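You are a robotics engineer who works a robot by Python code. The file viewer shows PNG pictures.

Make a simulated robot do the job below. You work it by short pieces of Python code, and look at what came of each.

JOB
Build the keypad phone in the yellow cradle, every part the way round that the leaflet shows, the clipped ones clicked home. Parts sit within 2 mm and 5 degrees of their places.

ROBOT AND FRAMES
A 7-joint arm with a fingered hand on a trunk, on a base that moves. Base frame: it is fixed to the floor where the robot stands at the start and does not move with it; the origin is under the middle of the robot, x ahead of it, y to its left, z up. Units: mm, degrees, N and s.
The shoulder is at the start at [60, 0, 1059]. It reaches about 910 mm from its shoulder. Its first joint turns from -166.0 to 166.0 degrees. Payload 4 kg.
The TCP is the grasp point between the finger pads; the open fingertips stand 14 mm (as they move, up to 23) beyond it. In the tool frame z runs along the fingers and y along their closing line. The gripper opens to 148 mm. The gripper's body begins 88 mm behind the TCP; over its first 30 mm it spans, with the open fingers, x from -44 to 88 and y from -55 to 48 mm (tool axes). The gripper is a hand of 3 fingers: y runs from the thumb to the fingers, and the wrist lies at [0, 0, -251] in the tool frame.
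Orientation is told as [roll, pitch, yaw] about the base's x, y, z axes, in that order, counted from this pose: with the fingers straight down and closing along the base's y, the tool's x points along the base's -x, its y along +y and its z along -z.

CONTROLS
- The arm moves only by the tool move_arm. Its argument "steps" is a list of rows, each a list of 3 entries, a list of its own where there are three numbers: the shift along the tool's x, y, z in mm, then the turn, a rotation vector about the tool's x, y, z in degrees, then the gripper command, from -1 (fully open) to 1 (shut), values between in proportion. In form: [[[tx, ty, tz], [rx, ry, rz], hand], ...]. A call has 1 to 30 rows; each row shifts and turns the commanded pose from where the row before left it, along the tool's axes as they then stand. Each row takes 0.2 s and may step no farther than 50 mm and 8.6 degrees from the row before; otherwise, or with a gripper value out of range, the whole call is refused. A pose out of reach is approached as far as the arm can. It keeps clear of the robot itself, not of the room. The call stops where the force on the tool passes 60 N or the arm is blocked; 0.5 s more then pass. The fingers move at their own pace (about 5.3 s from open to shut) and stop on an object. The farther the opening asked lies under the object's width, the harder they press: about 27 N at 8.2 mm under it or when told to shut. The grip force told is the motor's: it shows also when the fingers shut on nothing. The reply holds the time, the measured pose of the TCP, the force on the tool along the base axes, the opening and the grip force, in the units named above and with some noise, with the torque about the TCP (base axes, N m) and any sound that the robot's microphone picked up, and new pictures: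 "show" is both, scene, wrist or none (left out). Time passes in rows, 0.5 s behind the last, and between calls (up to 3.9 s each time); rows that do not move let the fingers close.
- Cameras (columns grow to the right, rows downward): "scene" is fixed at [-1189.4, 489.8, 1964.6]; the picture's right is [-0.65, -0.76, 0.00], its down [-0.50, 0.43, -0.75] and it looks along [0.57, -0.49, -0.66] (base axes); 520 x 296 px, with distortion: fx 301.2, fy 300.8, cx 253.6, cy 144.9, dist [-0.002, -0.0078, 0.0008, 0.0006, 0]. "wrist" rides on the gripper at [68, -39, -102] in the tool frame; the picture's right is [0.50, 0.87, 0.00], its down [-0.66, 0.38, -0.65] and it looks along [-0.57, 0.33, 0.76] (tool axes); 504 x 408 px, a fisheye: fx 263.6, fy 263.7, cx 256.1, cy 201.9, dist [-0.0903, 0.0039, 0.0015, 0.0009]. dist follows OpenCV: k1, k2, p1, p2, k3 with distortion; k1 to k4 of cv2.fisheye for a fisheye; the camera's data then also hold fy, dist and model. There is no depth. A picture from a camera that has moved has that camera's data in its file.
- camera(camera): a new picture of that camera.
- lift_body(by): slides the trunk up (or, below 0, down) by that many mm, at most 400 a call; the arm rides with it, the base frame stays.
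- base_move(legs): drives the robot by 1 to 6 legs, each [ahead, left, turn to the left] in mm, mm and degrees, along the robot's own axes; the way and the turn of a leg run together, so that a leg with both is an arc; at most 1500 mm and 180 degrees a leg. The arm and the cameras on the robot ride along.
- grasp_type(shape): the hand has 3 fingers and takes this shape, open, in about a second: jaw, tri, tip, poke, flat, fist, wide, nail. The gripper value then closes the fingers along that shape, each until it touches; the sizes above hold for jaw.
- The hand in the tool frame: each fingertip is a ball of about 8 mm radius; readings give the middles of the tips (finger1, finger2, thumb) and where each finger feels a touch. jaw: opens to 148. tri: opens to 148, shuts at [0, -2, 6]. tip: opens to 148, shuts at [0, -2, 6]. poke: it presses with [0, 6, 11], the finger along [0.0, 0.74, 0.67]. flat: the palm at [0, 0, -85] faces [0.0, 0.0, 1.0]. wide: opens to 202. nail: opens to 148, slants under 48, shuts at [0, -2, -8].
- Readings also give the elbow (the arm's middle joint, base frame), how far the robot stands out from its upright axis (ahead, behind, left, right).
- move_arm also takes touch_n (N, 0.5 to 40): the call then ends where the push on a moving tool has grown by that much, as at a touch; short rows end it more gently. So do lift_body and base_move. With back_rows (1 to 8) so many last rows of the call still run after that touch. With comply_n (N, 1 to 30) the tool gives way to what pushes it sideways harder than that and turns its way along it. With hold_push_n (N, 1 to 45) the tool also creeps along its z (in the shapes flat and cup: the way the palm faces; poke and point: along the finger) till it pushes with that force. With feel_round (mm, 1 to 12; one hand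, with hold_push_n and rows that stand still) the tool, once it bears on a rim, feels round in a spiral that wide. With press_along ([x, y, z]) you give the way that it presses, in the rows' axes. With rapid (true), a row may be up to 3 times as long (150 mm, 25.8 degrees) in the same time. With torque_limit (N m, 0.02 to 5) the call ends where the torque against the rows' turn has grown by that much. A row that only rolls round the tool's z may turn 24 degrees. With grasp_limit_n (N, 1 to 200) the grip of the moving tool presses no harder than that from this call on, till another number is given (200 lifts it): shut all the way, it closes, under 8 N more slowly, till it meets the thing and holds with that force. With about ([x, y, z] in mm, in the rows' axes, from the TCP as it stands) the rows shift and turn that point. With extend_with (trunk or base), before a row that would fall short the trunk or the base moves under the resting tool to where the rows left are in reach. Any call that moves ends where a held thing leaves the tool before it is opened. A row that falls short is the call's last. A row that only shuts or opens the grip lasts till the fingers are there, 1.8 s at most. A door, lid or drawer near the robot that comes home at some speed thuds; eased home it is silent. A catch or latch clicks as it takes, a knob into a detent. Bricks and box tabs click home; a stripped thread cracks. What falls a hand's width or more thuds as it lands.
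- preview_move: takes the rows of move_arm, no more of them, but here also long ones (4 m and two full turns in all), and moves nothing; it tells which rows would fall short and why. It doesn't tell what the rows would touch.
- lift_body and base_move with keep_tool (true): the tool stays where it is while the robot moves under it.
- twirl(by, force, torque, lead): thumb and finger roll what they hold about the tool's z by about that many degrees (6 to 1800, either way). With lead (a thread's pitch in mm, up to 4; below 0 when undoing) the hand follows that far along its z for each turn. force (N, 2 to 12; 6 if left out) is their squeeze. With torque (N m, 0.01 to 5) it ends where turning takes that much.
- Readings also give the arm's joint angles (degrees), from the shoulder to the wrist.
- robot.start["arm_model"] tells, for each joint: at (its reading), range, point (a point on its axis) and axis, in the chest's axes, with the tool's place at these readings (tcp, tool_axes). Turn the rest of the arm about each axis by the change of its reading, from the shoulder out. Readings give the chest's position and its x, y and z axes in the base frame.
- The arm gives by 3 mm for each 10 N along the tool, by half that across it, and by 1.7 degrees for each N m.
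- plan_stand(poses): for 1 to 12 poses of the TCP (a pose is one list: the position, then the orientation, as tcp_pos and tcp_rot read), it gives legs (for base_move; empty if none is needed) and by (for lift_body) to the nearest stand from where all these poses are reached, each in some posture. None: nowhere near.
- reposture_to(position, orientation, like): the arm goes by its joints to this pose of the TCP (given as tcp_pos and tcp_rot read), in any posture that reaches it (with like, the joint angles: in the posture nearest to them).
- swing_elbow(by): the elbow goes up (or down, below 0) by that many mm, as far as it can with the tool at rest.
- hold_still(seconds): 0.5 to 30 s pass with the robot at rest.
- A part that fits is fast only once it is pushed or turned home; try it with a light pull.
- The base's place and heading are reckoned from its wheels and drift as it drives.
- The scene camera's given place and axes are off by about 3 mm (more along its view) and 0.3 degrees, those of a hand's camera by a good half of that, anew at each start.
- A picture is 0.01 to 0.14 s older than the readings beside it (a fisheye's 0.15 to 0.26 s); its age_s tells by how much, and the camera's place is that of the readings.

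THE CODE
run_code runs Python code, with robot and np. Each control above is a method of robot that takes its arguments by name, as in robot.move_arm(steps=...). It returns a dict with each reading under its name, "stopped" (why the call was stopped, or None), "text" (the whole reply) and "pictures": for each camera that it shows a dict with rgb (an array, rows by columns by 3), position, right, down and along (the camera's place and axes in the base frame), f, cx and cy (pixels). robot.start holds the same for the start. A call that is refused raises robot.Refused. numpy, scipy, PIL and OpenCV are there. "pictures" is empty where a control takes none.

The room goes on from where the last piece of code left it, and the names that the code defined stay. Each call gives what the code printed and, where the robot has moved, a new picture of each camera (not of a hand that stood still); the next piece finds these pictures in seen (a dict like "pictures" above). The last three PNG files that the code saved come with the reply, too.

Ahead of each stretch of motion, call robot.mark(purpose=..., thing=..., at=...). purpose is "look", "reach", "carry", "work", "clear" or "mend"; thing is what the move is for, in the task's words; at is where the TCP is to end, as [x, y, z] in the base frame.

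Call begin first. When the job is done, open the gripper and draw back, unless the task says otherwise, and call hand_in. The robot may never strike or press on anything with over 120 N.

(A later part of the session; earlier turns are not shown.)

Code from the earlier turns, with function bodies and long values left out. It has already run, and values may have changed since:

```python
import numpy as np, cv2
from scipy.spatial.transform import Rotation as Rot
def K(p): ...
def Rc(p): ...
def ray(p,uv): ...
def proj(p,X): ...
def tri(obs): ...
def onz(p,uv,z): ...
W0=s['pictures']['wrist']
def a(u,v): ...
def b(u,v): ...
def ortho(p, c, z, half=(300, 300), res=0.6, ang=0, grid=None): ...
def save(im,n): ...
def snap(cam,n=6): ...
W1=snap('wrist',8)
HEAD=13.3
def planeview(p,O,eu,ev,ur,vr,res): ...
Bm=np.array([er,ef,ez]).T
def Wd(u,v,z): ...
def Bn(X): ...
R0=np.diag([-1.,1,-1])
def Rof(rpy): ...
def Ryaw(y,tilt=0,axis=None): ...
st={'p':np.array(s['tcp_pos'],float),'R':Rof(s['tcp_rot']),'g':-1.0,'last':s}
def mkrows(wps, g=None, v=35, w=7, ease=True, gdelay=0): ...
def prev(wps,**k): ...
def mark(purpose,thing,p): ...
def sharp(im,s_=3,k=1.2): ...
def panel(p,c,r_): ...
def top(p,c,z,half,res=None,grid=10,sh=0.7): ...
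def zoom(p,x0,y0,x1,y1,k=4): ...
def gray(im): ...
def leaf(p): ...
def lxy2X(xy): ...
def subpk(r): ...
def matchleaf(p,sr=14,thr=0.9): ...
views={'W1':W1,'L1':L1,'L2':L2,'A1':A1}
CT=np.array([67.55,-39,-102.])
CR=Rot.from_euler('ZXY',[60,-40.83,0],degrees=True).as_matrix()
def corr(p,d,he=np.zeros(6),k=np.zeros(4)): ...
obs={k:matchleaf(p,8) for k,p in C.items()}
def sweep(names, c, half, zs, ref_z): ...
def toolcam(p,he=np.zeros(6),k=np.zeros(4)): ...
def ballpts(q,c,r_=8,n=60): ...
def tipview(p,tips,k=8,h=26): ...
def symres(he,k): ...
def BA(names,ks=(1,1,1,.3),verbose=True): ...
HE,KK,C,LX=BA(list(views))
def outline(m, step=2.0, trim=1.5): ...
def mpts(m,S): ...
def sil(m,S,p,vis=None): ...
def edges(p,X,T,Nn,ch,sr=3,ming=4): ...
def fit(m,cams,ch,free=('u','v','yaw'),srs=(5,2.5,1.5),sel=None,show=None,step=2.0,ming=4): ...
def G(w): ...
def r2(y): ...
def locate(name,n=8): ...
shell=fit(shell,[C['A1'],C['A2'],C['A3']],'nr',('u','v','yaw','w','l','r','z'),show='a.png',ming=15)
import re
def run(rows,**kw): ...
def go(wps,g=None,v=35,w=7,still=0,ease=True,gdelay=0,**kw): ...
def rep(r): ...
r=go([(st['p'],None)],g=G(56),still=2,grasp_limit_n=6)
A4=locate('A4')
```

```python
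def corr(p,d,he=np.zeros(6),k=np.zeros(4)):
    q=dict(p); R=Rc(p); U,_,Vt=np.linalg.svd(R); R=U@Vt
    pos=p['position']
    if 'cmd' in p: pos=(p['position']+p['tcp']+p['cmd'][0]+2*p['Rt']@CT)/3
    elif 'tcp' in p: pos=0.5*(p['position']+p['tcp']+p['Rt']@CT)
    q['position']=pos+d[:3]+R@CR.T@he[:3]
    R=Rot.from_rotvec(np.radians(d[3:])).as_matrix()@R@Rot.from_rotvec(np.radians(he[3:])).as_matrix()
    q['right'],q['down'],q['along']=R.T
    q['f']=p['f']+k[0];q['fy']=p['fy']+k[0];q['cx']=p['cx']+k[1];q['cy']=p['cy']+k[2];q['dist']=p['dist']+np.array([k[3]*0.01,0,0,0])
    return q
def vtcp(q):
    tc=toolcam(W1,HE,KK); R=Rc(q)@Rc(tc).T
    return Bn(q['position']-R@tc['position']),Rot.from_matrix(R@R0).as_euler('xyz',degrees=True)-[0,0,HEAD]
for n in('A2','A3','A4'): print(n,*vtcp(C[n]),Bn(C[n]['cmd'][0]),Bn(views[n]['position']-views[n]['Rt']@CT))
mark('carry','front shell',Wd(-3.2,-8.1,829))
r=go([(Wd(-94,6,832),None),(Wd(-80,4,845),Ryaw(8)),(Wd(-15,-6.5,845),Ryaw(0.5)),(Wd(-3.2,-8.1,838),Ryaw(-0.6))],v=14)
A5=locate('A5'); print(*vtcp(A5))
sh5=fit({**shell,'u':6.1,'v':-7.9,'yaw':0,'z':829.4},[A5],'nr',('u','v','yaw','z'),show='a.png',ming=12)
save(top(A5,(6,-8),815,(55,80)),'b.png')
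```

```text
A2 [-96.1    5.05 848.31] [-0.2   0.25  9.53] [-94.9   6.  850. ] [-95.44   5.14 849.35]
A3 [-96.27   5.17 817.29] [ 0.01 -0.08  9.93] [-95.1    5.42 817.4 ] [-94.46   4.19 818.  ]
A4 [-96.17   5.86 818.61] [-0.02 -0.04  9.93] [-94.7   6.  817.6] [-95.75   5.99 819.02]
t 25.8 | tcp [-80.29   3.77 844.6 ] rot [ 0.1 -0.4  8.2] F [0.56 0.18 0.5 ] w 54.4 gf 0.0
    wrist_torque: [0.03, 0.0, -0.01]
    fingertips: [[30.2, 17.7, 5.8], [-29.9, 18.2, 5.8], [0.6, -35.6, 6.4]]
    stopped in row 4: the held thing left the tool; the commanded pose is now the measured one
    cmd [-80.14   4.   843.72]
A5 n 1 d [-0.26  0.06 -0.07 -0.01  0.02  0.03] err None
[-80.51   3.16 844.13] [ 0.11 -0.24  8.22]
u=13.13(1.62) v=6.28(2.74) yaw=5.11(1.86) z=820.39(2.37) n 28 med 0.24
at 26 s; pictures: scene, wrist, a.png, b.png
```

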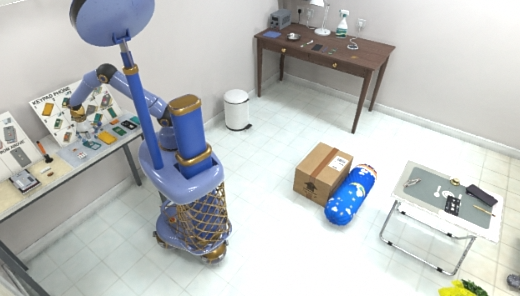

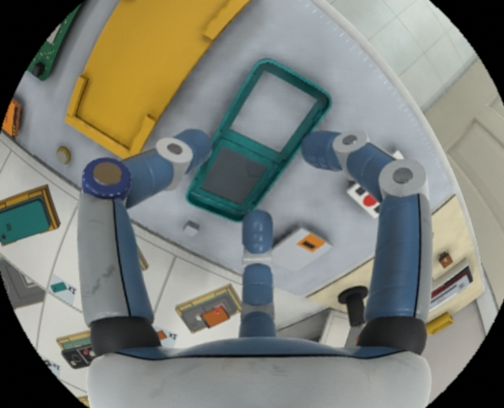

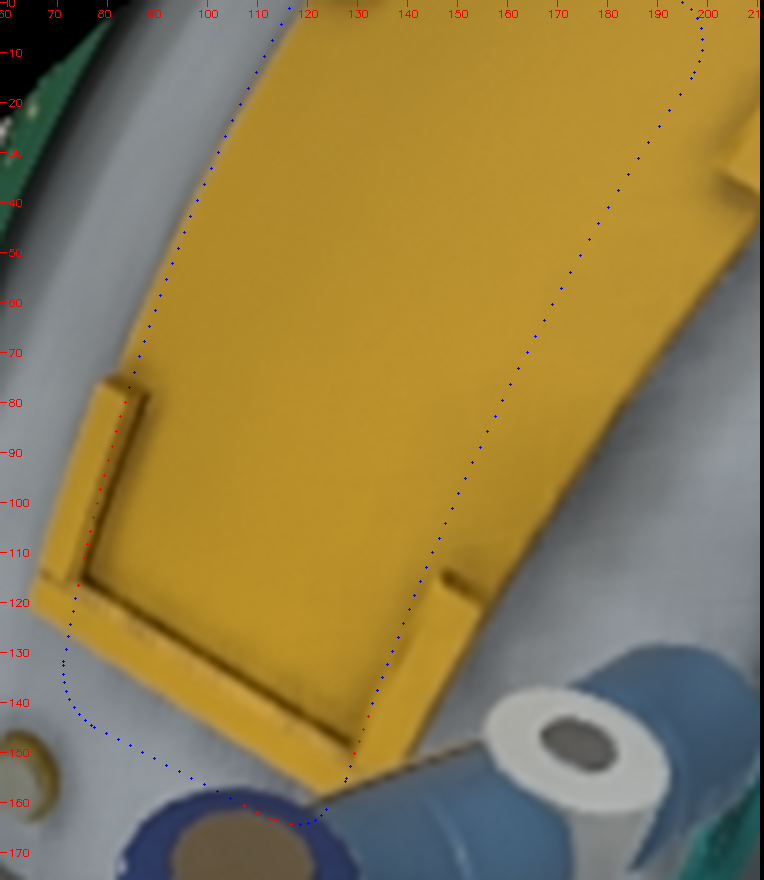

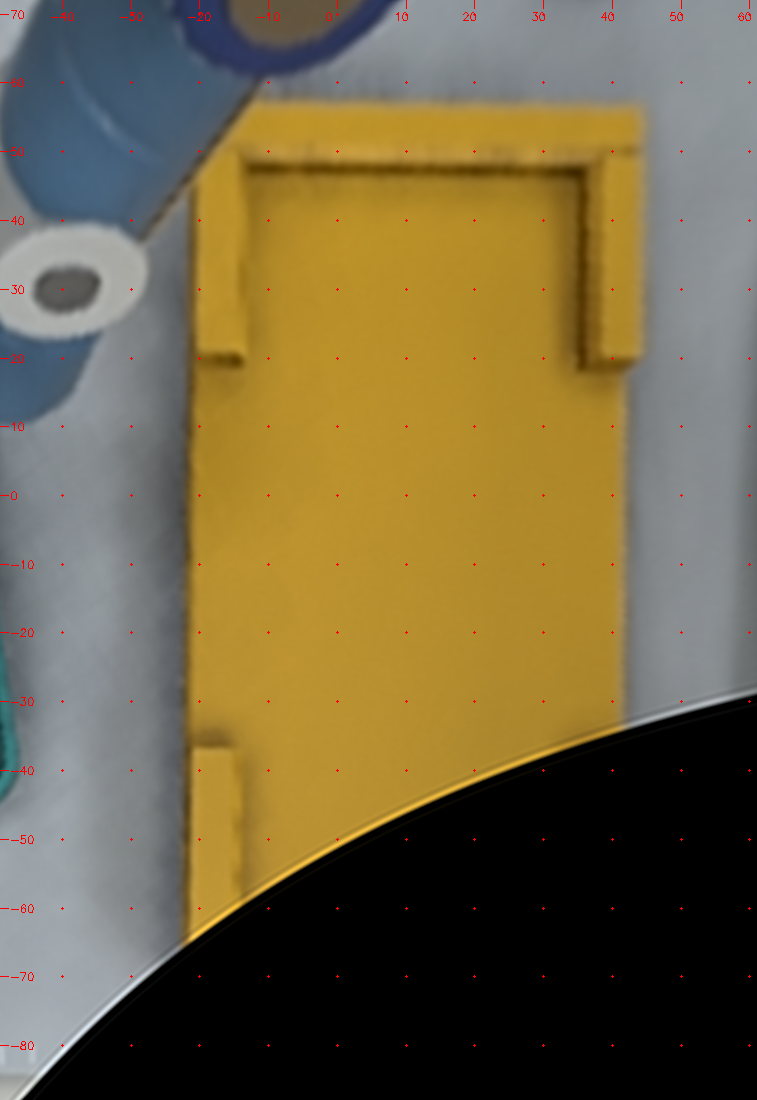

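```python
save(np.vstack([np.hstack([top(C[n],(-30,25),812,(100,90),res=0.3,grid=20) for n in ns]) for ns in (('A2','A3'),('A4','A5'))]),'a.png')
print(A5['age_s'],seen['wrist']['age_s'],Bn(seen['wrist']['position']),Bn(views['A5']['position']))
sh5=fit(shell,[A5],'nr',('u','v','yaw'),show='b.png',ming=12,srs=(14,8,4,2))
```

```text
0.202 0.202 [-32.26 -58.65 946.3 ] [-32.26 -58.65 946.3 ]
u=-78.72(0.10) v=7.88(0.13) yaw=9.74(0.16) n 141 med 1.04
at 26 s; pictures: a.png, b.png
```

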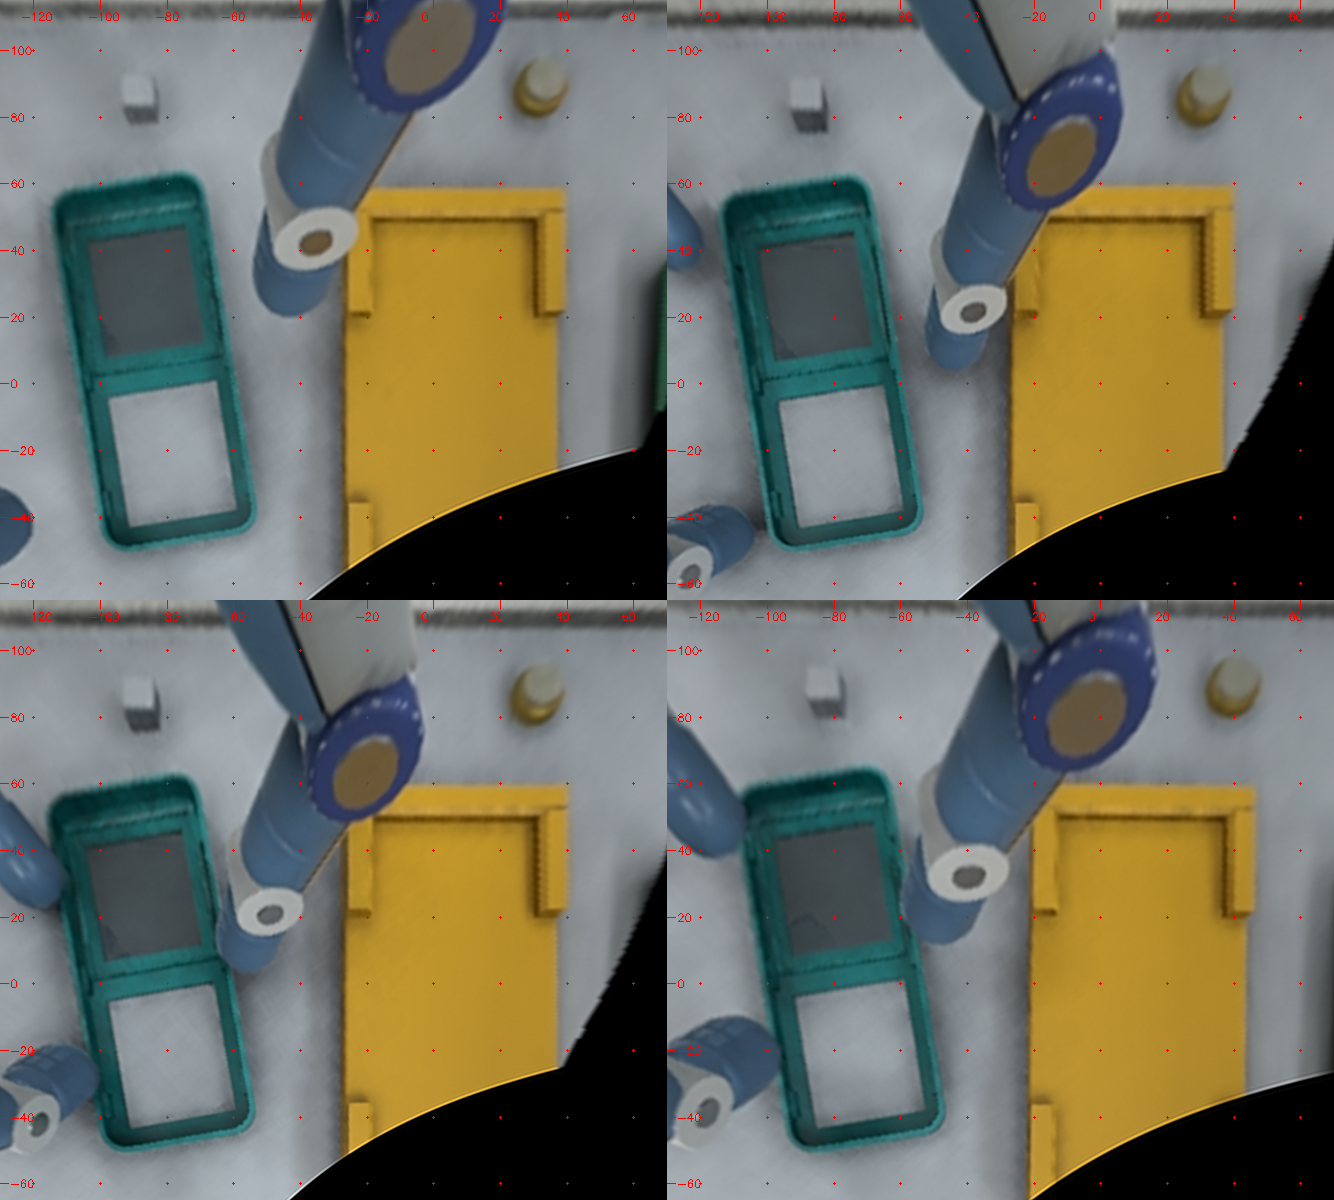

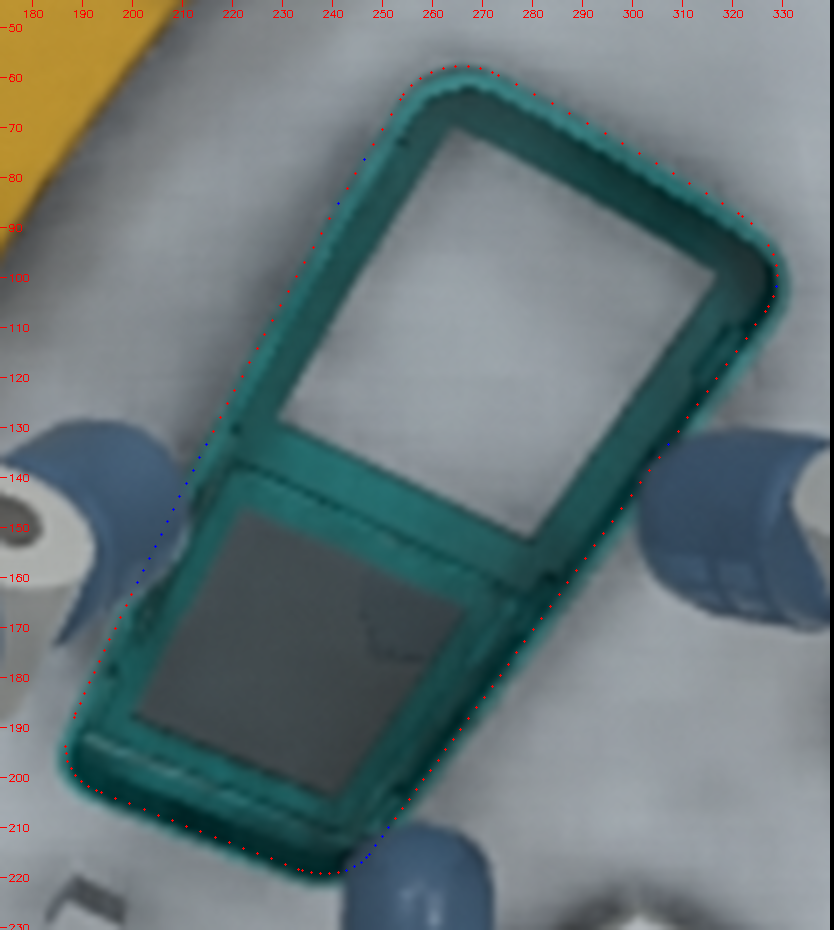

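```python
old=views['A5']['rgb']
A5=locate('A5'); print(np.abs(old-A5['rgb']).mean(),*vtcp(A5))
sh5=fit(shell,[A5],'nr',('u','v','yaw','z'),ming=12,srs=(14,8,4,2))
mark('mend','front shell',Wd(-94.7,6,816))
st['p']=np.array(st['last']['tcp_pos'],float); st['R']=Rof(st['last']['tcp_rot'])
r=go([(Wd(-94.7,6,830),Ryaw(9.6)),(Wd(-94.7,6,821),None)],g=G(82),v=5,still=2,grasp_limit_n=8)
A6=locate('A6'); print(*vtcp(A6))
sh6=fit(shell,[A6],'nr',('u','v','yaw','z'),ming=12)
```

```text
A5 n 1 d [-0.26  0.06 -0.07 -0.01  0.02  0.03] err None
1.7530538 [-80.52   3.16 844.13] [ 0.11 -0.24  8.22]
u=-78.37(0.08) v=7.43(0.11) yaw=9.70(0.11) z=811.47(0.17) n 145 med 0.21
t 27.7 | tcp [-95.04   6.54 821.6 ] rot [-0.1 -0.1  9.4] F [-0.74  0.79  0.1 ] w 81.4 gf 0.0
    mean force: [-0.03, 0.13, -0.17]
    wrist_torque: [0.02, -0.04, 0.03]
    fingertips: [[43.0, 23.4, 5.1], [-41.4, 24.0, 5.6], [0.0, -49.4, 6.5]]
    cmd [-94.7   6.  821. ]
A6 n 19 d [-0.32  0.82 -1.23 -0.04  0.24  0.2 ] err 0.14
[-96.3    5.33 820.12] [-0.03  0.11  9.59]
u=-83.54(0.05) v=7.92(0.09) yaw=10.03(0.07) z=809.07(0.12) n 144 med 0.15
at 28 s; pictures: scene, wrist
```

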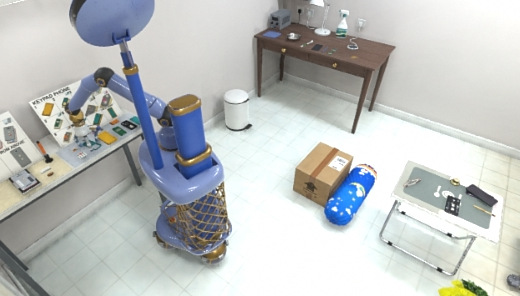

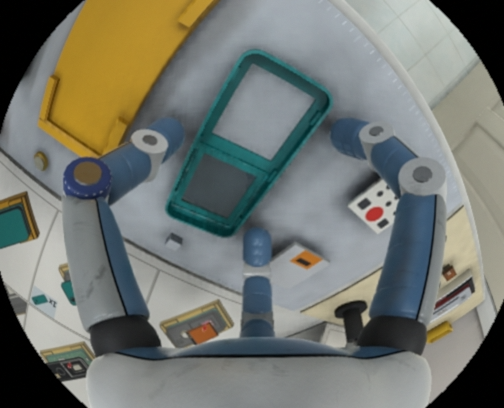

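```python
mark('mend','front shell',Wd(-93,6.5,815.6))
r=go([(Wd(-93,6.5,819),Ryaw(9.8)),(Wd(-93,6.5,815.6),None)],v=2,still=3)
A6=locate('A6'); print(*vtcp(A6))
```

```text
t 29.4 | tcp [-94.17   6.33 818.1 ] rot [ 0.3 -0.3  9.9] F [1.14 0.04 7.2 ] w 81.3 gf 0.1
    mean force: [0.56, -0.73, 7.35]
    wrist_torque: [0.13, 0.1, 0.0]
    fingertips: [[41.7, 23.4, 6.0], [-41.4, 24.0, 5.6], [0.0, -49.4, 6.5]]
    touch: [[43.9, 24.3, 15.5], [-43.8, 24.1, 15.3], -]
    cmd [-93.    6.5 815.6]
A6 n 19 d [-0.24  1.14 -0.27 -0.04  0.06  0.26] err 0.12
[-94.94   6.08 817.14] [ 0.31 -0.07 10.09]
at 29 s; pictures: scene, wrist
```

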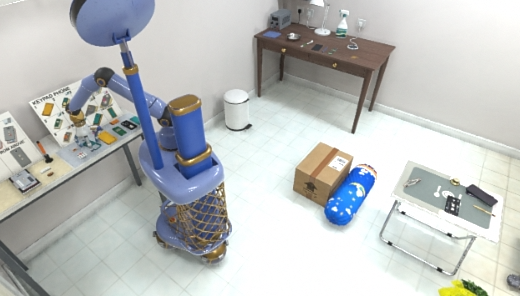

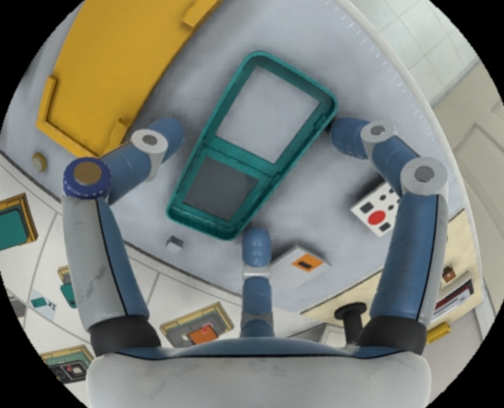

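```python
r=go([(Wd(-93,6.5,816.5),None)],g=G(54),still=4,grasp_limit_n=6,hold_push_n=4)
A7=locate('A7'); print(*vtcp(A7))
sh7=fit(sh6,[A7],'nr',('u','v','yaw','z'),ming=12,show='a.png')
```

```text
t 31.4 | tcp [-93.97   6.29 818.1 ] rot [-0.2 -0.2  9.8] F [-0.05 -0.19  3.4 ] w 60.0 gf 5.8
    mean force: [-0.15, -0.02, 4.04]
    wrist_torque: [0.0, -0.03, 0.0]
    fingertips: [[29.9, 19.9, 4.5], [-29.3, 19.8, 4.3], [-0.3, -41.1, 6.1]]
    touch: [[29.9, 14.3, 7.7], [-29.1, 14.2, 7.7], [-0.1, -35.0, 8.5]]
    cmd [-93.    6.5 816.9]
A7 n 21 d [-0.13  0.74 -0.4   0.03  0.1   0.21] err 0.13
[-94.65   6.05 817.08] [-0.11 -0.05 10.04]
u=-84.27(0.08) v=7.64(0.10) yaw=10.08(0.12) z=808.90(0.13) n 115 med 0.19
at 31 s; pictures: scene, wrist, a.png
```

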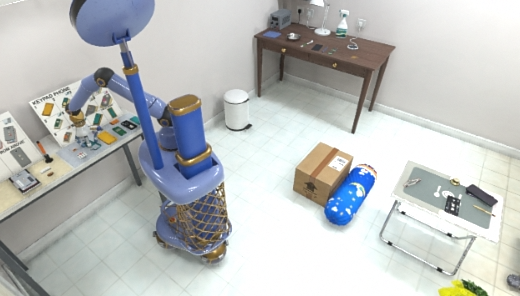

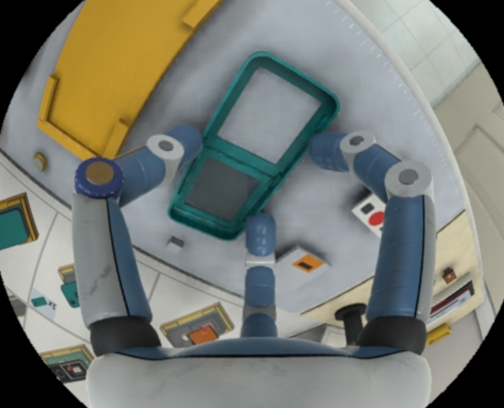

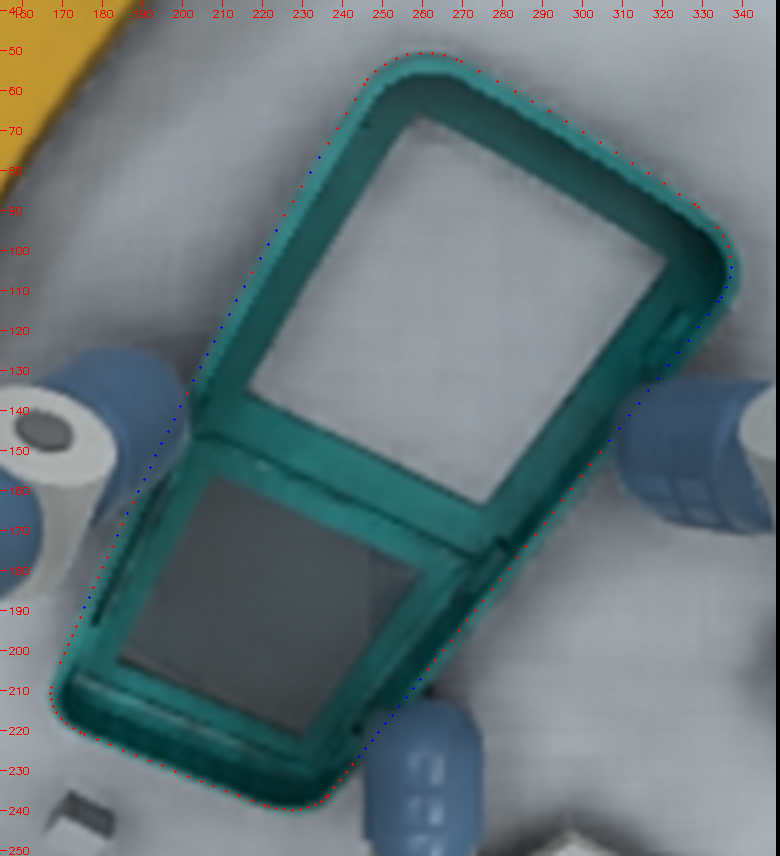

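```python
r=go([(Wd(-93,6.5,814.8),None)],still=3)
A7=locate('A7'); print(*vtcp(A7))
sh7=fit(sh6,[A7],'nr',('u','v','yaw','z'),ming=12)
save(np.vstack([tipview(A7,r['fingertips'],k=7,h=30),tipview(A4,A4['tips'],k=7,h=30),tipview(A5,A5['tips'],k=7,h=30)]),'a.png')
```

```text
t 32.3 | tcp [-93.97   6.29 818.  ] rot [-0.2 -0.2  9.8] F [ 0.03 -0.73  8.2 ] w 59.9 gf 5.6
    mean force: [-0.31, 0.17, 8.13]
    wrist_torque: [-0.1, -0.02, -0.03]
    fingertips: [[29.9, 19.9, 4.5], [-29.3, 19.8, 4.3], [-0.3, -41.1, 6.1]]
    touch: [[29.5, 13.9, 8.5], [-30.3, 14.5, 9.2], [0.8, -37.6, 8.2]]
    cmd [-93.    6.5 814.8]
A7 n 21 d [-0.21  0.8   0.05  0.01  0.02  0.23] err 0.12
[-94.67   6.16 816.78] [-0.21 -0.15 10.05]
u=-84.24(0.07) v=7.76(0.10) yaw=10.17(0.10) z=808.73(0.13) n 117 med 0.18
Traceback (most recent call last):
  File "code28", line 5, in <module>
    save(np.vstack([tipview(A7,r['fingertips'],k=7,h=30),tipview(A4,A4['tips'],k=7,h=30),tipview(A5,A5['tips'],k=7,h=30)]),'a.png')
                    ~~~~~~~^^^^^^^^^^^^^^^^^^^^^^^^^^^^^
  File "code15", line 13, in tipview
    q0=toolcam(p);q1=toolcam(p,HE,KK); x,y=proj(q0,c)[0].astype(int)
  File "code15", line 5, in toolcam
    return corr(q,np.zeros(6),he,k)
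  File "code23", line 5, in corr
    if 'cmd' in p: pos=(p['position']+p['tcp']+p['cmd'][0]+2*p['Rt']@CT)/3
                                      ~^^^^^^^
KeyError: 'tcp'
at 32 s; pictures: scene, wrist
```

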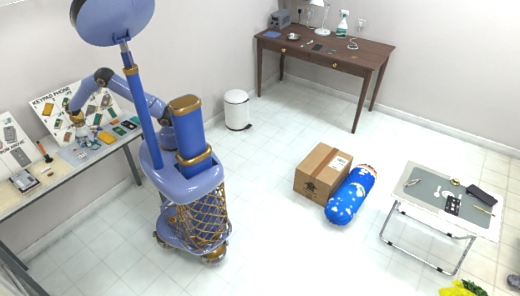

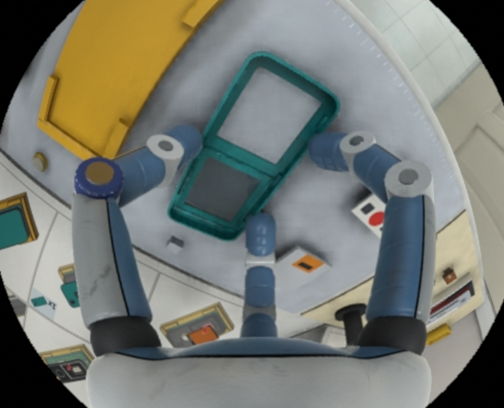

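```python
def toolcam(p,he=np.zeros(6),k=np.zeros(4)):
    q={a_:b_ for a_,b_ in p.items() if a_ not in('tcp','Rt','cmd')}; q['position']=CT.copy(); q['right'],q['down'],q['along']=CR.T
    for a_ in('f','fy','cx','cy','dist'): q[a_]=W0[a_]
    return corr(q,np.zeros(6),he,k)
mark('carry','front shell',Wd(-3.2,-8.1,829))
r=go([(Wd(-93,6.5,834),None)],v=5,still=1)
A8=locate('A8'); print(*vtcp(A8))
sh8=fit({**sh7,'z':sh7['z']+17},[A8],'nr',('u','v','yaw','z','su','sv'),ming=12,show='b.png')
save(np.vstack([tipview(A8,r['fingertips'],k=7,h=30),tipview(A7,A7['tips'],k=7,h=30),tipview(A5,A5['tips'],k=7,h=30)]),'a.png')
```

```text
t 33.7 | tcp [-93.57   5.37 832.8 ] rot [-0.1 -0.2  9.8] F [-0.68 -0.25  0.2 ] w 57.8 gf 5.9
    wrist_torque: [-0.02, -0.01, 0.01]
    fingertips: [[26.8, 19.7, 5.4], [-26.6, 17.8, 5.0], [0.4, -38.3, 6.4]]
    touch: [[28.2, 14.6, 13.4], [-27.3, 13.7, 14.4], [0.2, -34.1, 6.9]]
    cmd [-93.    6.5 834. ]
A8 n 27 d [ 0.66  1.4  -1.15 -0.12  0.1   0.28] err 0.11
[-94.84   6.01 832.17] [-0.02  0.02 10.1 ]
u=-84.88(0.09) v=7.44(0.09) yaw=10.58(0.11) z=823.62(0.26) su=4.36(0.47) sv=-1.27(0.19) n 129 med 0.17
at 34 s; pictures: scene, wrist, b.png, a.png
```

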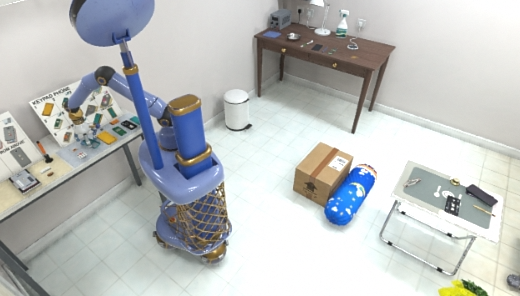

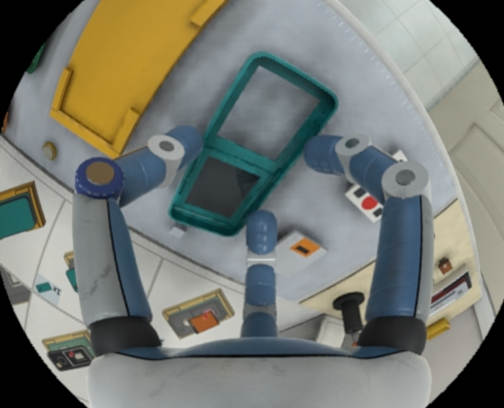

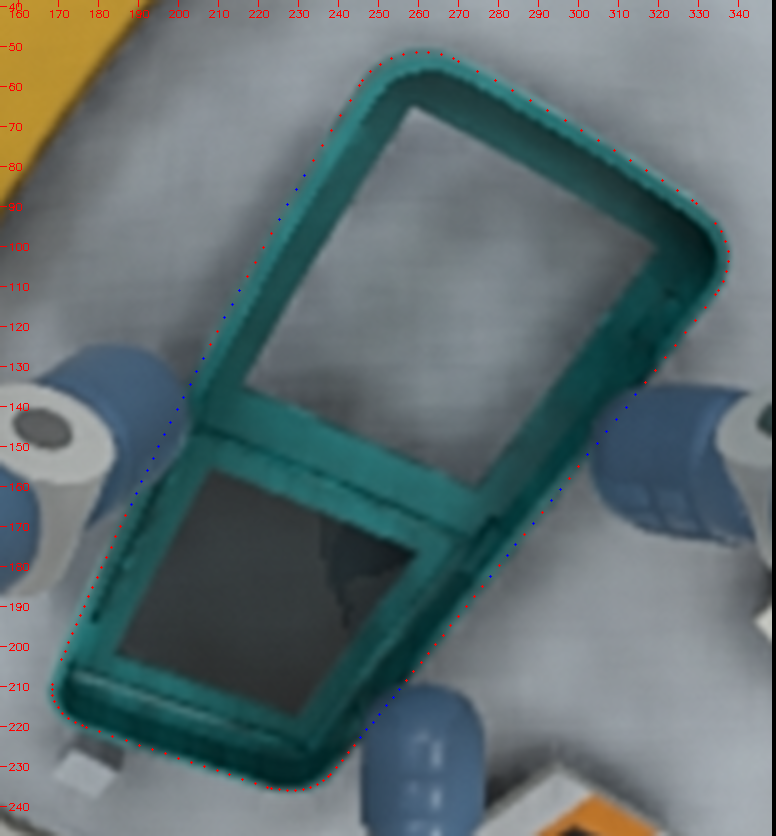

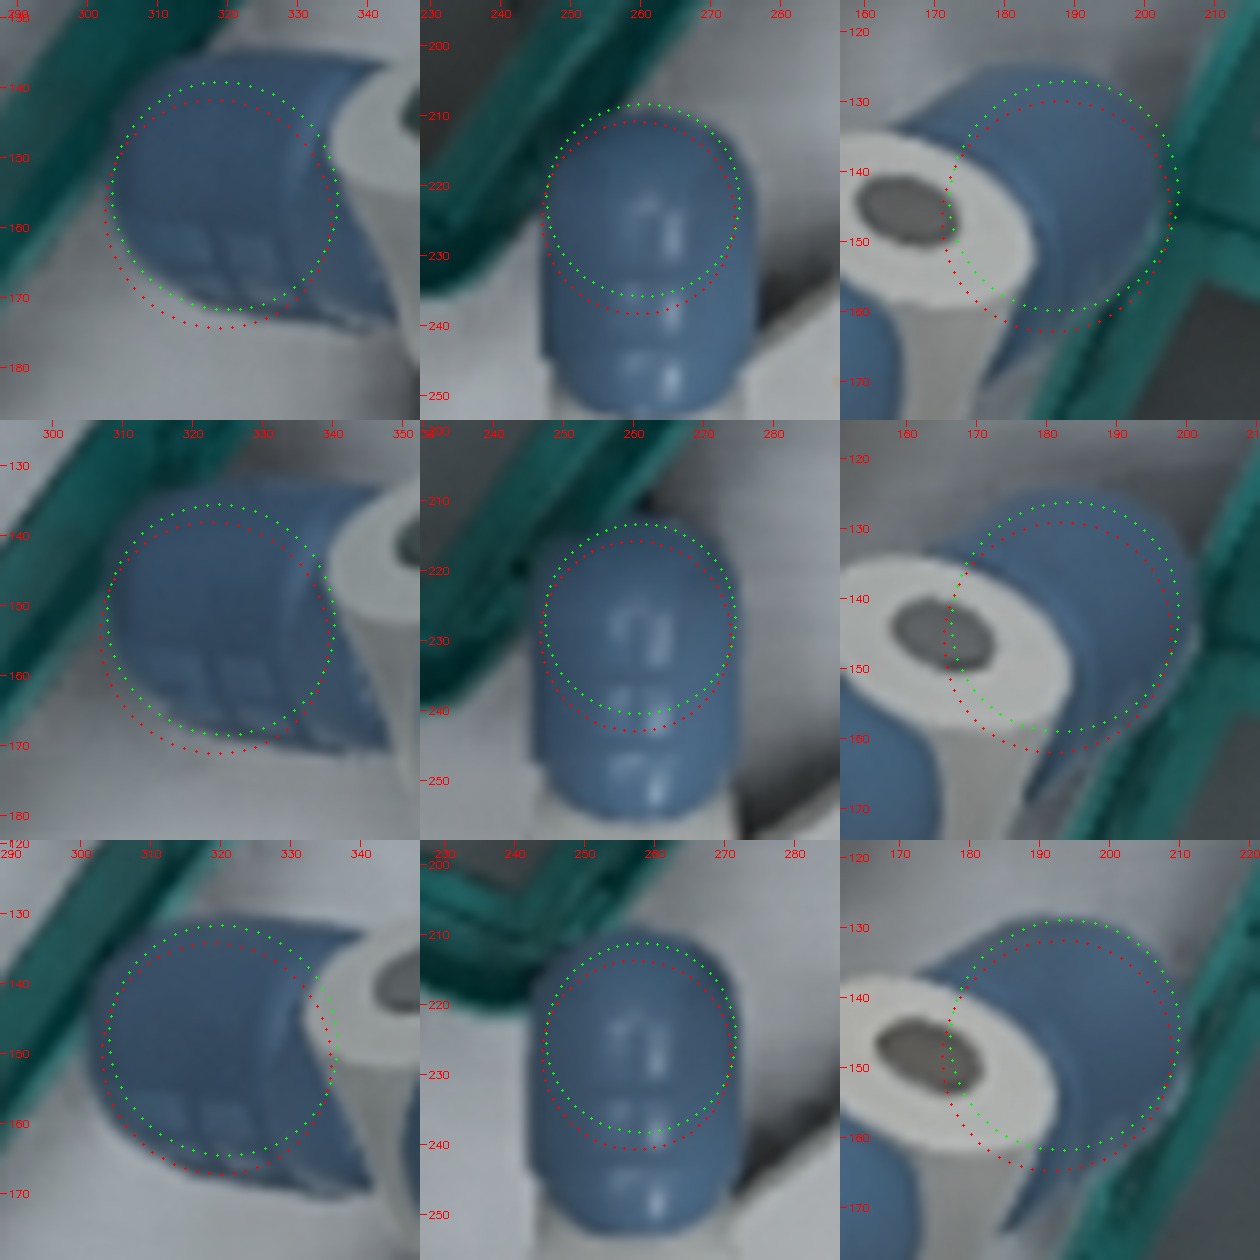

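```python
views.pop('A5');obs.pop('A5')
HE,KK,C,LX=BA(list(views))
selc=lambda S:((S[:,0]==1))|((S[:,0]==0)&(S[:,1]>0.5))
crad=fit(dict(u=6.1,v=-7.9,yaw=0,w=64,l=128.6,r=0,z=815,h=13.2),[C[n] for n in('A1','A2','A3','A7','A8')],'nb',('u','v','yaw','w','z'),sel=lambda S:selc(S)|(S[:,0]==2),show='a.png',ming=12,srs=(3,2,1.5))
fl=fit({**crad,'z':811},[C[n] for n in('A1','A2','A3','A7','A8')],'nb',('z',),sel=lambda S:(S[:,0]==0)&(abs(S[:,1])<0.35),ming=12,srs=(3,2,1.5))
sh8=fit(sh8,[C['A8']],'nr',('u','v','yaw','z','su','sv'),ming=12)
shell=fit(shell,[C['A1'],C['A2'],C['A3'],C['L1']],'nr',('u','v','yaw','w','l','r','z'),ming=12)
save(np.hstack([top(C[n],(6,0),crad['z'],(40,62),res=0.12,grid=10) for n in ('A1','A8')]),'b.png')
```

```text
he [-2.04  0.28 -1.08 -0.22  0.17 -0.15] +- [0.65 0.54 0.99 0.1  0.1  0.08] 
k [ 0.32  0.18  0.4  -0.11] +- [0.51 0.38 0.36 0.09] pl [ 8.82  0.46 -2.6 ]
W1 59 [-0.01 -0.2   0.39  0.05 -0.09  0.01] 0.13
L1 158 [-0.71  0.17  0.27 -0.14  0.11  0.04] 0.06
L2 155 [ 0.4  -1.26 -0.6  -0.07  0.01  0.04] 0.05
A1 57 [ 0.3  -0.12  0.5   0.31 -0.14 -0.3 ] 0.07
A2 28 [-0.04  0.15 -0.3  -0.03  0.07  0.07] 0.07
A3 22 [0.07 0.37 0.03 0.03 0.02 0.03] 0.06
A4 24 [-0.18 -0.04 -0.31 -0.05  0.05  0.01] 0.05
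A6 21 [-0.23  0.3   0.21 -0.01 -0.02  0.08] 0.07
A7 24 [-0.24  0.    0.55  0.02 -0.05  0.03] 0.06
A8 30 [ 0.64  0.63 -0.72 -0.09  0.02  0.09] 0.08
u=5.44(0.15) v=-8.23(0.31) yaw=-0.24(0.07) w=63.24(0.21) z=816.48(0.34) n 433 med 0.14
z=812.30(0.11) n 86 med 0.17
u=-84.64(0.09) v=8.45(0.09) yaw=10.42(0.11) z=824.44(0.26) su=4.42(0.47) sv=-1.24(0.19) n 129 med 0.17
u=-84.00(0.07) v=8.60(0.11) yaw=9.27(0.06) w=46.65(0.11) l=111.32(0.21) r=7.59(0.28) z=810.35(0.25) n 485 med 0.17
at 34 s; pictures: b.png
```

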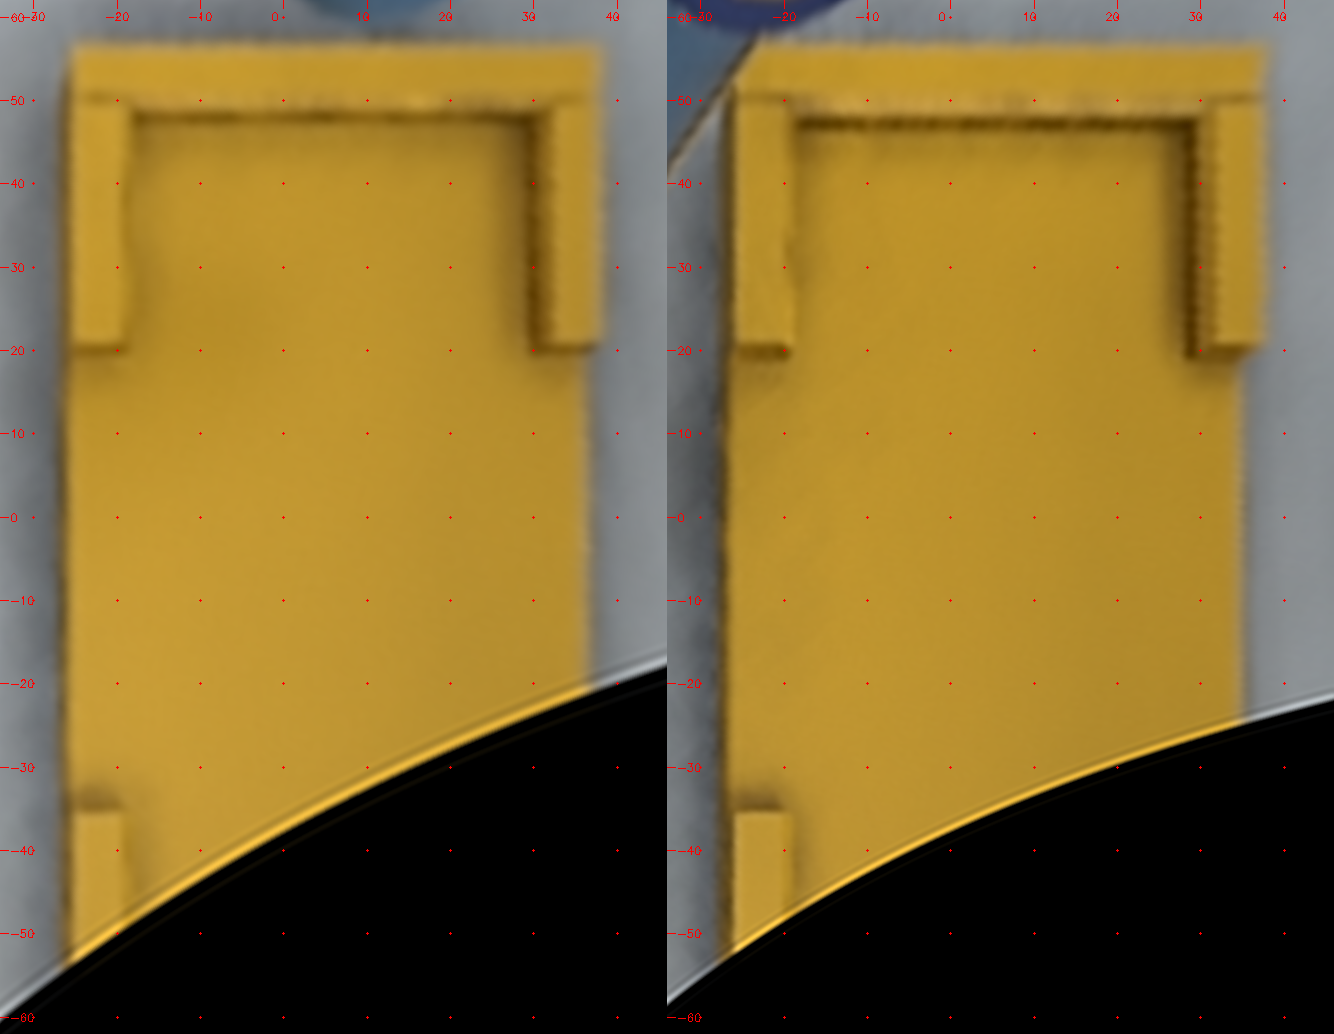

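```python
def mpose(m):
    n=np.array([-np.radians(m.get('su',0)),-np.radians(m.get('sv',0)),1]); n/=np.linalg.norm(n)
    y=np.radians(m['yaw']); x=np.array([np.cos(y),np.sin(y),0]); x[2]=-(x@n)/n[2]; x/=np.linalg.norm(x)
    return Wd(m['u'],m['v'],m['z']),Bm@np.array([x,np.cross(n,x),n]).T
def aim(m,**t):
    p0,Ra=mpose(m); p1,Rb=mpose({**m,**t}); D=Rb@Ra.T
    return p1+D@(st['p']-p0),D@st['R']
CU,CV,CY=6.4,-7.3,-0.2
sh8=fit({**sh8,'w':shell['w'],'l':shell['l']},[C['A8']],'nr',('u','v','yaw','z','su','sv'),ming=12)
w1=aim(sh8,u=-72,v=6,z=834,yaw=8,su=3); w2=aim(sh8,u=-4,v=-6,z=834,yaw=0.5,su=.5,sv=0); w3=aim(sh8,u=CU,v=CV,z=829,yaw=CY,su=.5,sv=0)
print(Bn(w3[0]))
mark('carry','front shell',w3[0]-[0,0,8])
r=go([w1,w2,w3],v=10,still=2)
A9=locate('A9'); print(*vtcp(A9))
sh9=fit({**sh8,'u':CU,'v':CV,'yaw':0,'z':829,'su':0,'sv':0},[A9],'nr',('u','v','yaw','z','su','sv'),show='a.png',ming=12)
save(top(A9,(6,-8),816.4,(55,80)),'b.png')
```

```text
u=-84.40(0.09) v=8.11(0.09) yaw=10.44(0.11) z=825.14(0.25) su=4.40(0.47) sv=-1.32(0.19) n 132 med 0.18
[ -1.78  -7.64 838.38]
t 36.4 | tcp [ -1.5   -7.66 838.2 ] rot [ 3.7 -1.9 -0.6] F [ 0.21  0.88 -0.2 ] w 58.0 gf 6.3
    mean force: [0.09, -0.44, -0.29]
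    wrist_torque: [-0.01, 0.03, -0.01]
    fingertips: [[27.0, 18.0, 5.4], [-26.6, 17.8, 5.0], [0.4, -38.3, 6.4]]
    touch: [[28.5, 13.9, 13.2], [-28.0, 13.3, 14.1], [-0.2, -33.9, 7.4]]
    cmd [ -1.78  -7.64 838.38]
A9 n 33 d [0.03 0.7  0.09 0.06 0.01 0.18] err 0.11
[ -2.23  -7.64 838.24] [ 3.75 -1.83 -0.64]
u=8.27(0.11) v=-7.42(0.15) yaw=1.12(0.15) z=832.10(0.22) su=0.16(0.46) sv=-2.14(0.22) n 106 med 0.16
at 36 s; pictures: scene, wrist, a.png, b.png
```

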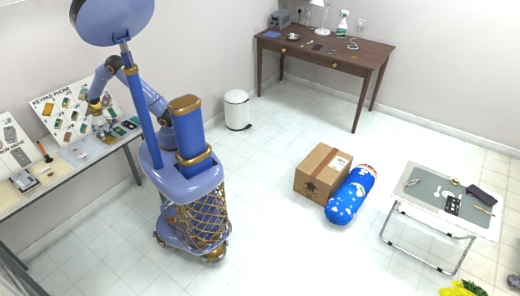

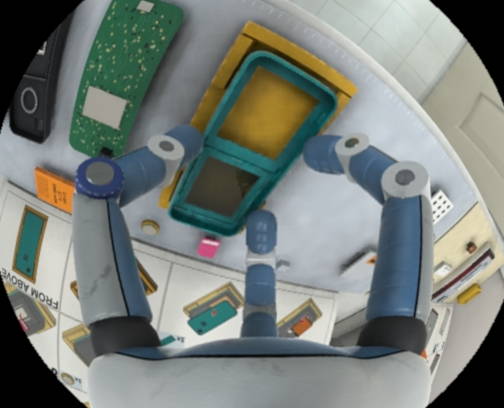

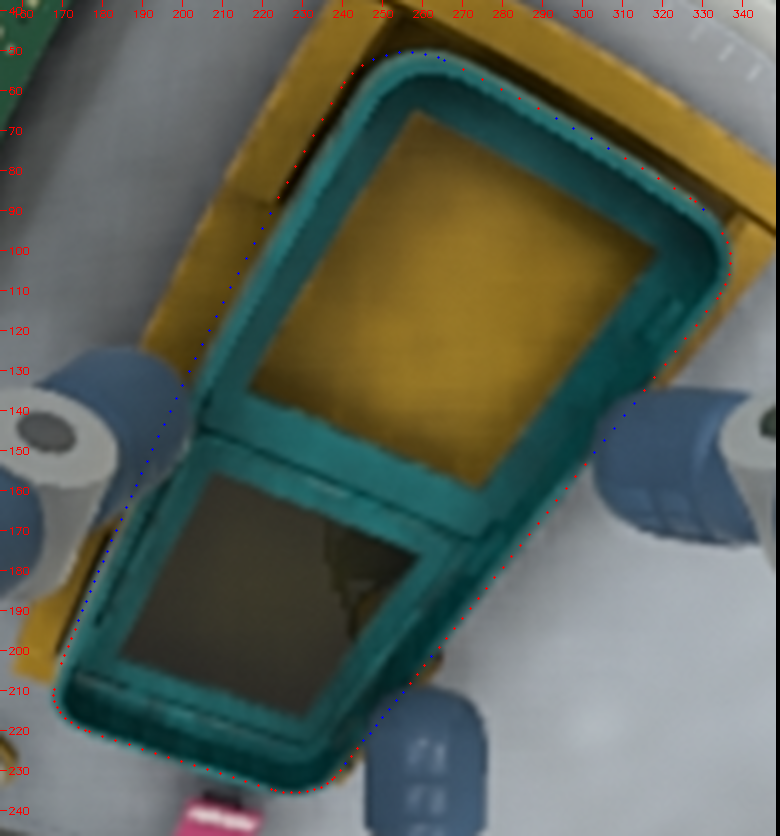

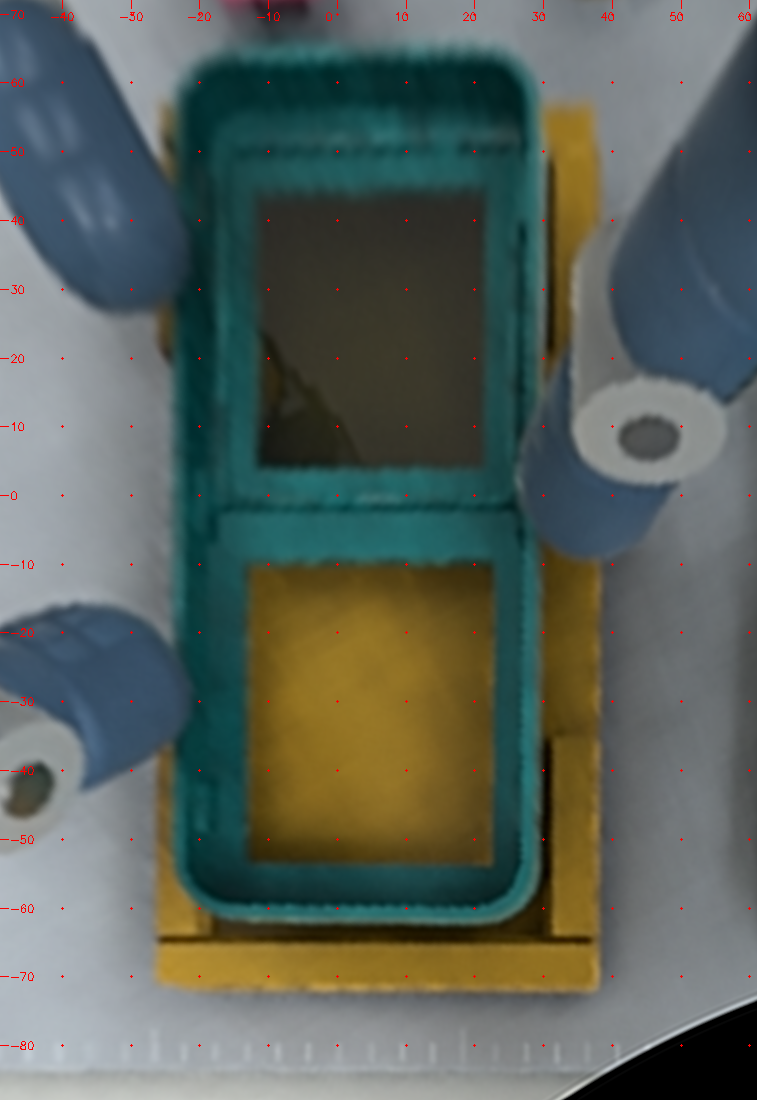

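```python
def transfer(m,qa,qb):
    p,R=mpose(m); D=Rc(qb)@Rc(qa).T; p=Bn(qb['position']+D@(p-qa['position'])); R=Bm.T@D@R
    o={**m,'u':p[0],'v':p[1],'z':p[2],'yaw':np.degrees(np.arctan2(R[1,0],R[0,0])),'su':-np.degrees(R[0,2]/R[2,2]),'sv':-np.degrees(R[1,2]/R[2,2])}
    print('held',{k:round(float(o[k]),2) for k in('u','v','z','yaw','su','sv')}); return o
sh9=transfer(sh8,C['A8'],A9)
c9=fit({**crad,'u':6.1,'v':-7.4,'l':128,'w':64},[A9],'nb',('u','v','yaw','w','l'),sel=lambda S:(S[:,0]==3)|((S[:,0]==0)&(abs(S[:,1])>.6))|((S[:,0]==2)&(S[:,1]>.6))|((S[:,0]==1)&(S[:,1]<-.8)),srs=(2,1.5),step=1)
CU,CV=6.2,-7.4
w1=aim(sh9,u=CU,v=CV,yaw=-0.25,z=826); w2=aim(sh9,u=CU,v=CV,yaw=-0.25,z=818)
mark('carry','front shell',w2[0])
r=go([w1,w2],v=1.2,ease=False,touch_n=1.5)
A10=locate('A10'); print(*vtcp(A10)); sh10=transfer(sh8,C['A8'],A10)
save(top(A10,(6,-8),816.4,(55,80)),'b.png')
```

```text
held {'u': 6.97, 'v': -7.17, 'z': 830.08, 'yaw': -0.12, 'su': 0.33, 'sv': -0.28}
u=5.36(0.14) v=-7.21(0.13) yaw=0.01(0.16) w=63.18(0.13) l=127.14(0.25) n 124 med 0.16
t 38.5 | tcp [ -2.38  -7.45 831.5 ] rot [ 3.7 -1.8 -0.6] F [ 0.34 -0.29  0.9 ] w 58.0 gf 6.3
    wrist_torque: [0.04, 0.03, -0.01]
    fingertips: [[27.0, 18.0, 5.4], [-26.6, 17.8, 5.0], [0.4, -38.3, 6.4]]
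    touch: [[28.0, 14.4, 12.2], [-27.6, 14.4, 14.6], [-0.2, -33.8, 6.1]]
    stopped in row 8: the force on the tool changed by as much as was asked; the commanded pose now lies on the row's line, as far along as the tool got
    cmd [ -2.55  -7.85 831.5 ]
A10 n 31 d [ 0.03  0.29 -0.01  0.03  0.02  0.06] err 0.12
[ -2.81  -7.67 831.63] [ 3.72 -1.8  -0.65]
held {'u': 6.39, 'v': -7.21, 'z': 823.47, 'yaw': -0.12, 'su': 0.36, 'sv': -0.32}
at 39 s; pictures: scene, wrist, b.png
```

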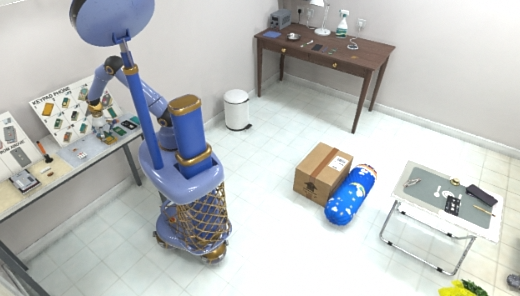

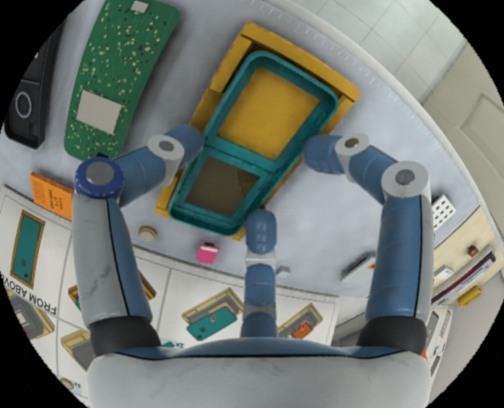

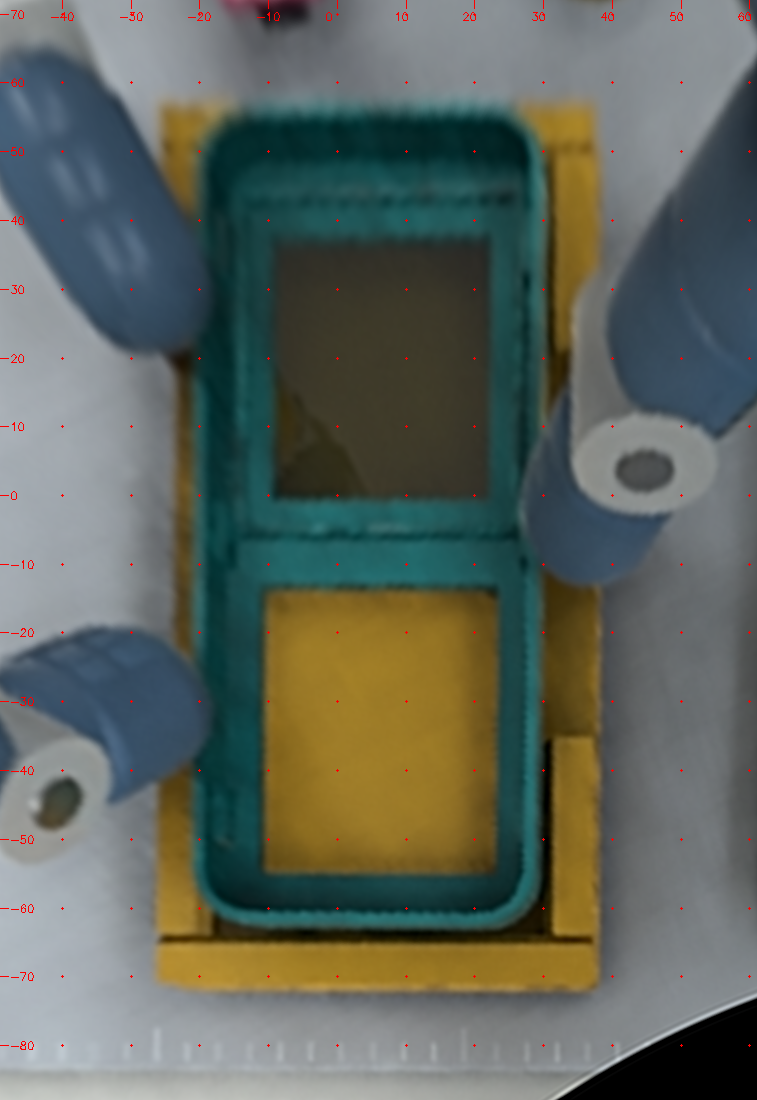

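```python
w1=aim(sh10,u=6.0,v=-7.3,z=823); w2=aim(sh10,u=6.0,v=-7.3,z=818.5)
r=go([w1,w2],v=.8,ease=False,touch_n=3,still=2)
A10=locate('A10'); print(*vtcp(A10)); sh10=transfer(sh8,C['A8'],A10)
save(top(A10,(6,-8),816.4,(55,80)),'b.png')
```

```text
t 40.0 | tcp [ -2.6  -7.5 831.3] rot [ 3.7 -1.8 -0.6] F [ 0.25 -0.68  0.8 ] w 57.6 gf 5.9
    wrist_torque: [0.0, 0.03, 0.0]
    fingertips: [[27.2, 17.4, 3.6], [-26.6, 17.8, 5.0], [0.4, -38.3, 6.4]]
    touch: [[28.2, 13.5, 12.0], [-28.9, 14.3, 13.9], [-0.2, -33.8, 8.0]]
    stopped in row 5: the force on the tool changed by as much as was asked; the commanded pose now lies on the row's line, as far along as the tool got
    cmd [ -2.95  -7.94 831.3 ]
A10 n 31 d [0.01 0.21 0.03 0.04 0.   0.05] err 0.12
[ -2.97  -7.75 831.48] [ 3.72 -1.8  -0.66]
held {'u': 6.23, 'v': -7.3, 'z': 823.33, 'yaw': -0.13, 'su': 0.35, 'sv': -0.31}
at 40 s; pictures: scene, wrist, b.png
```

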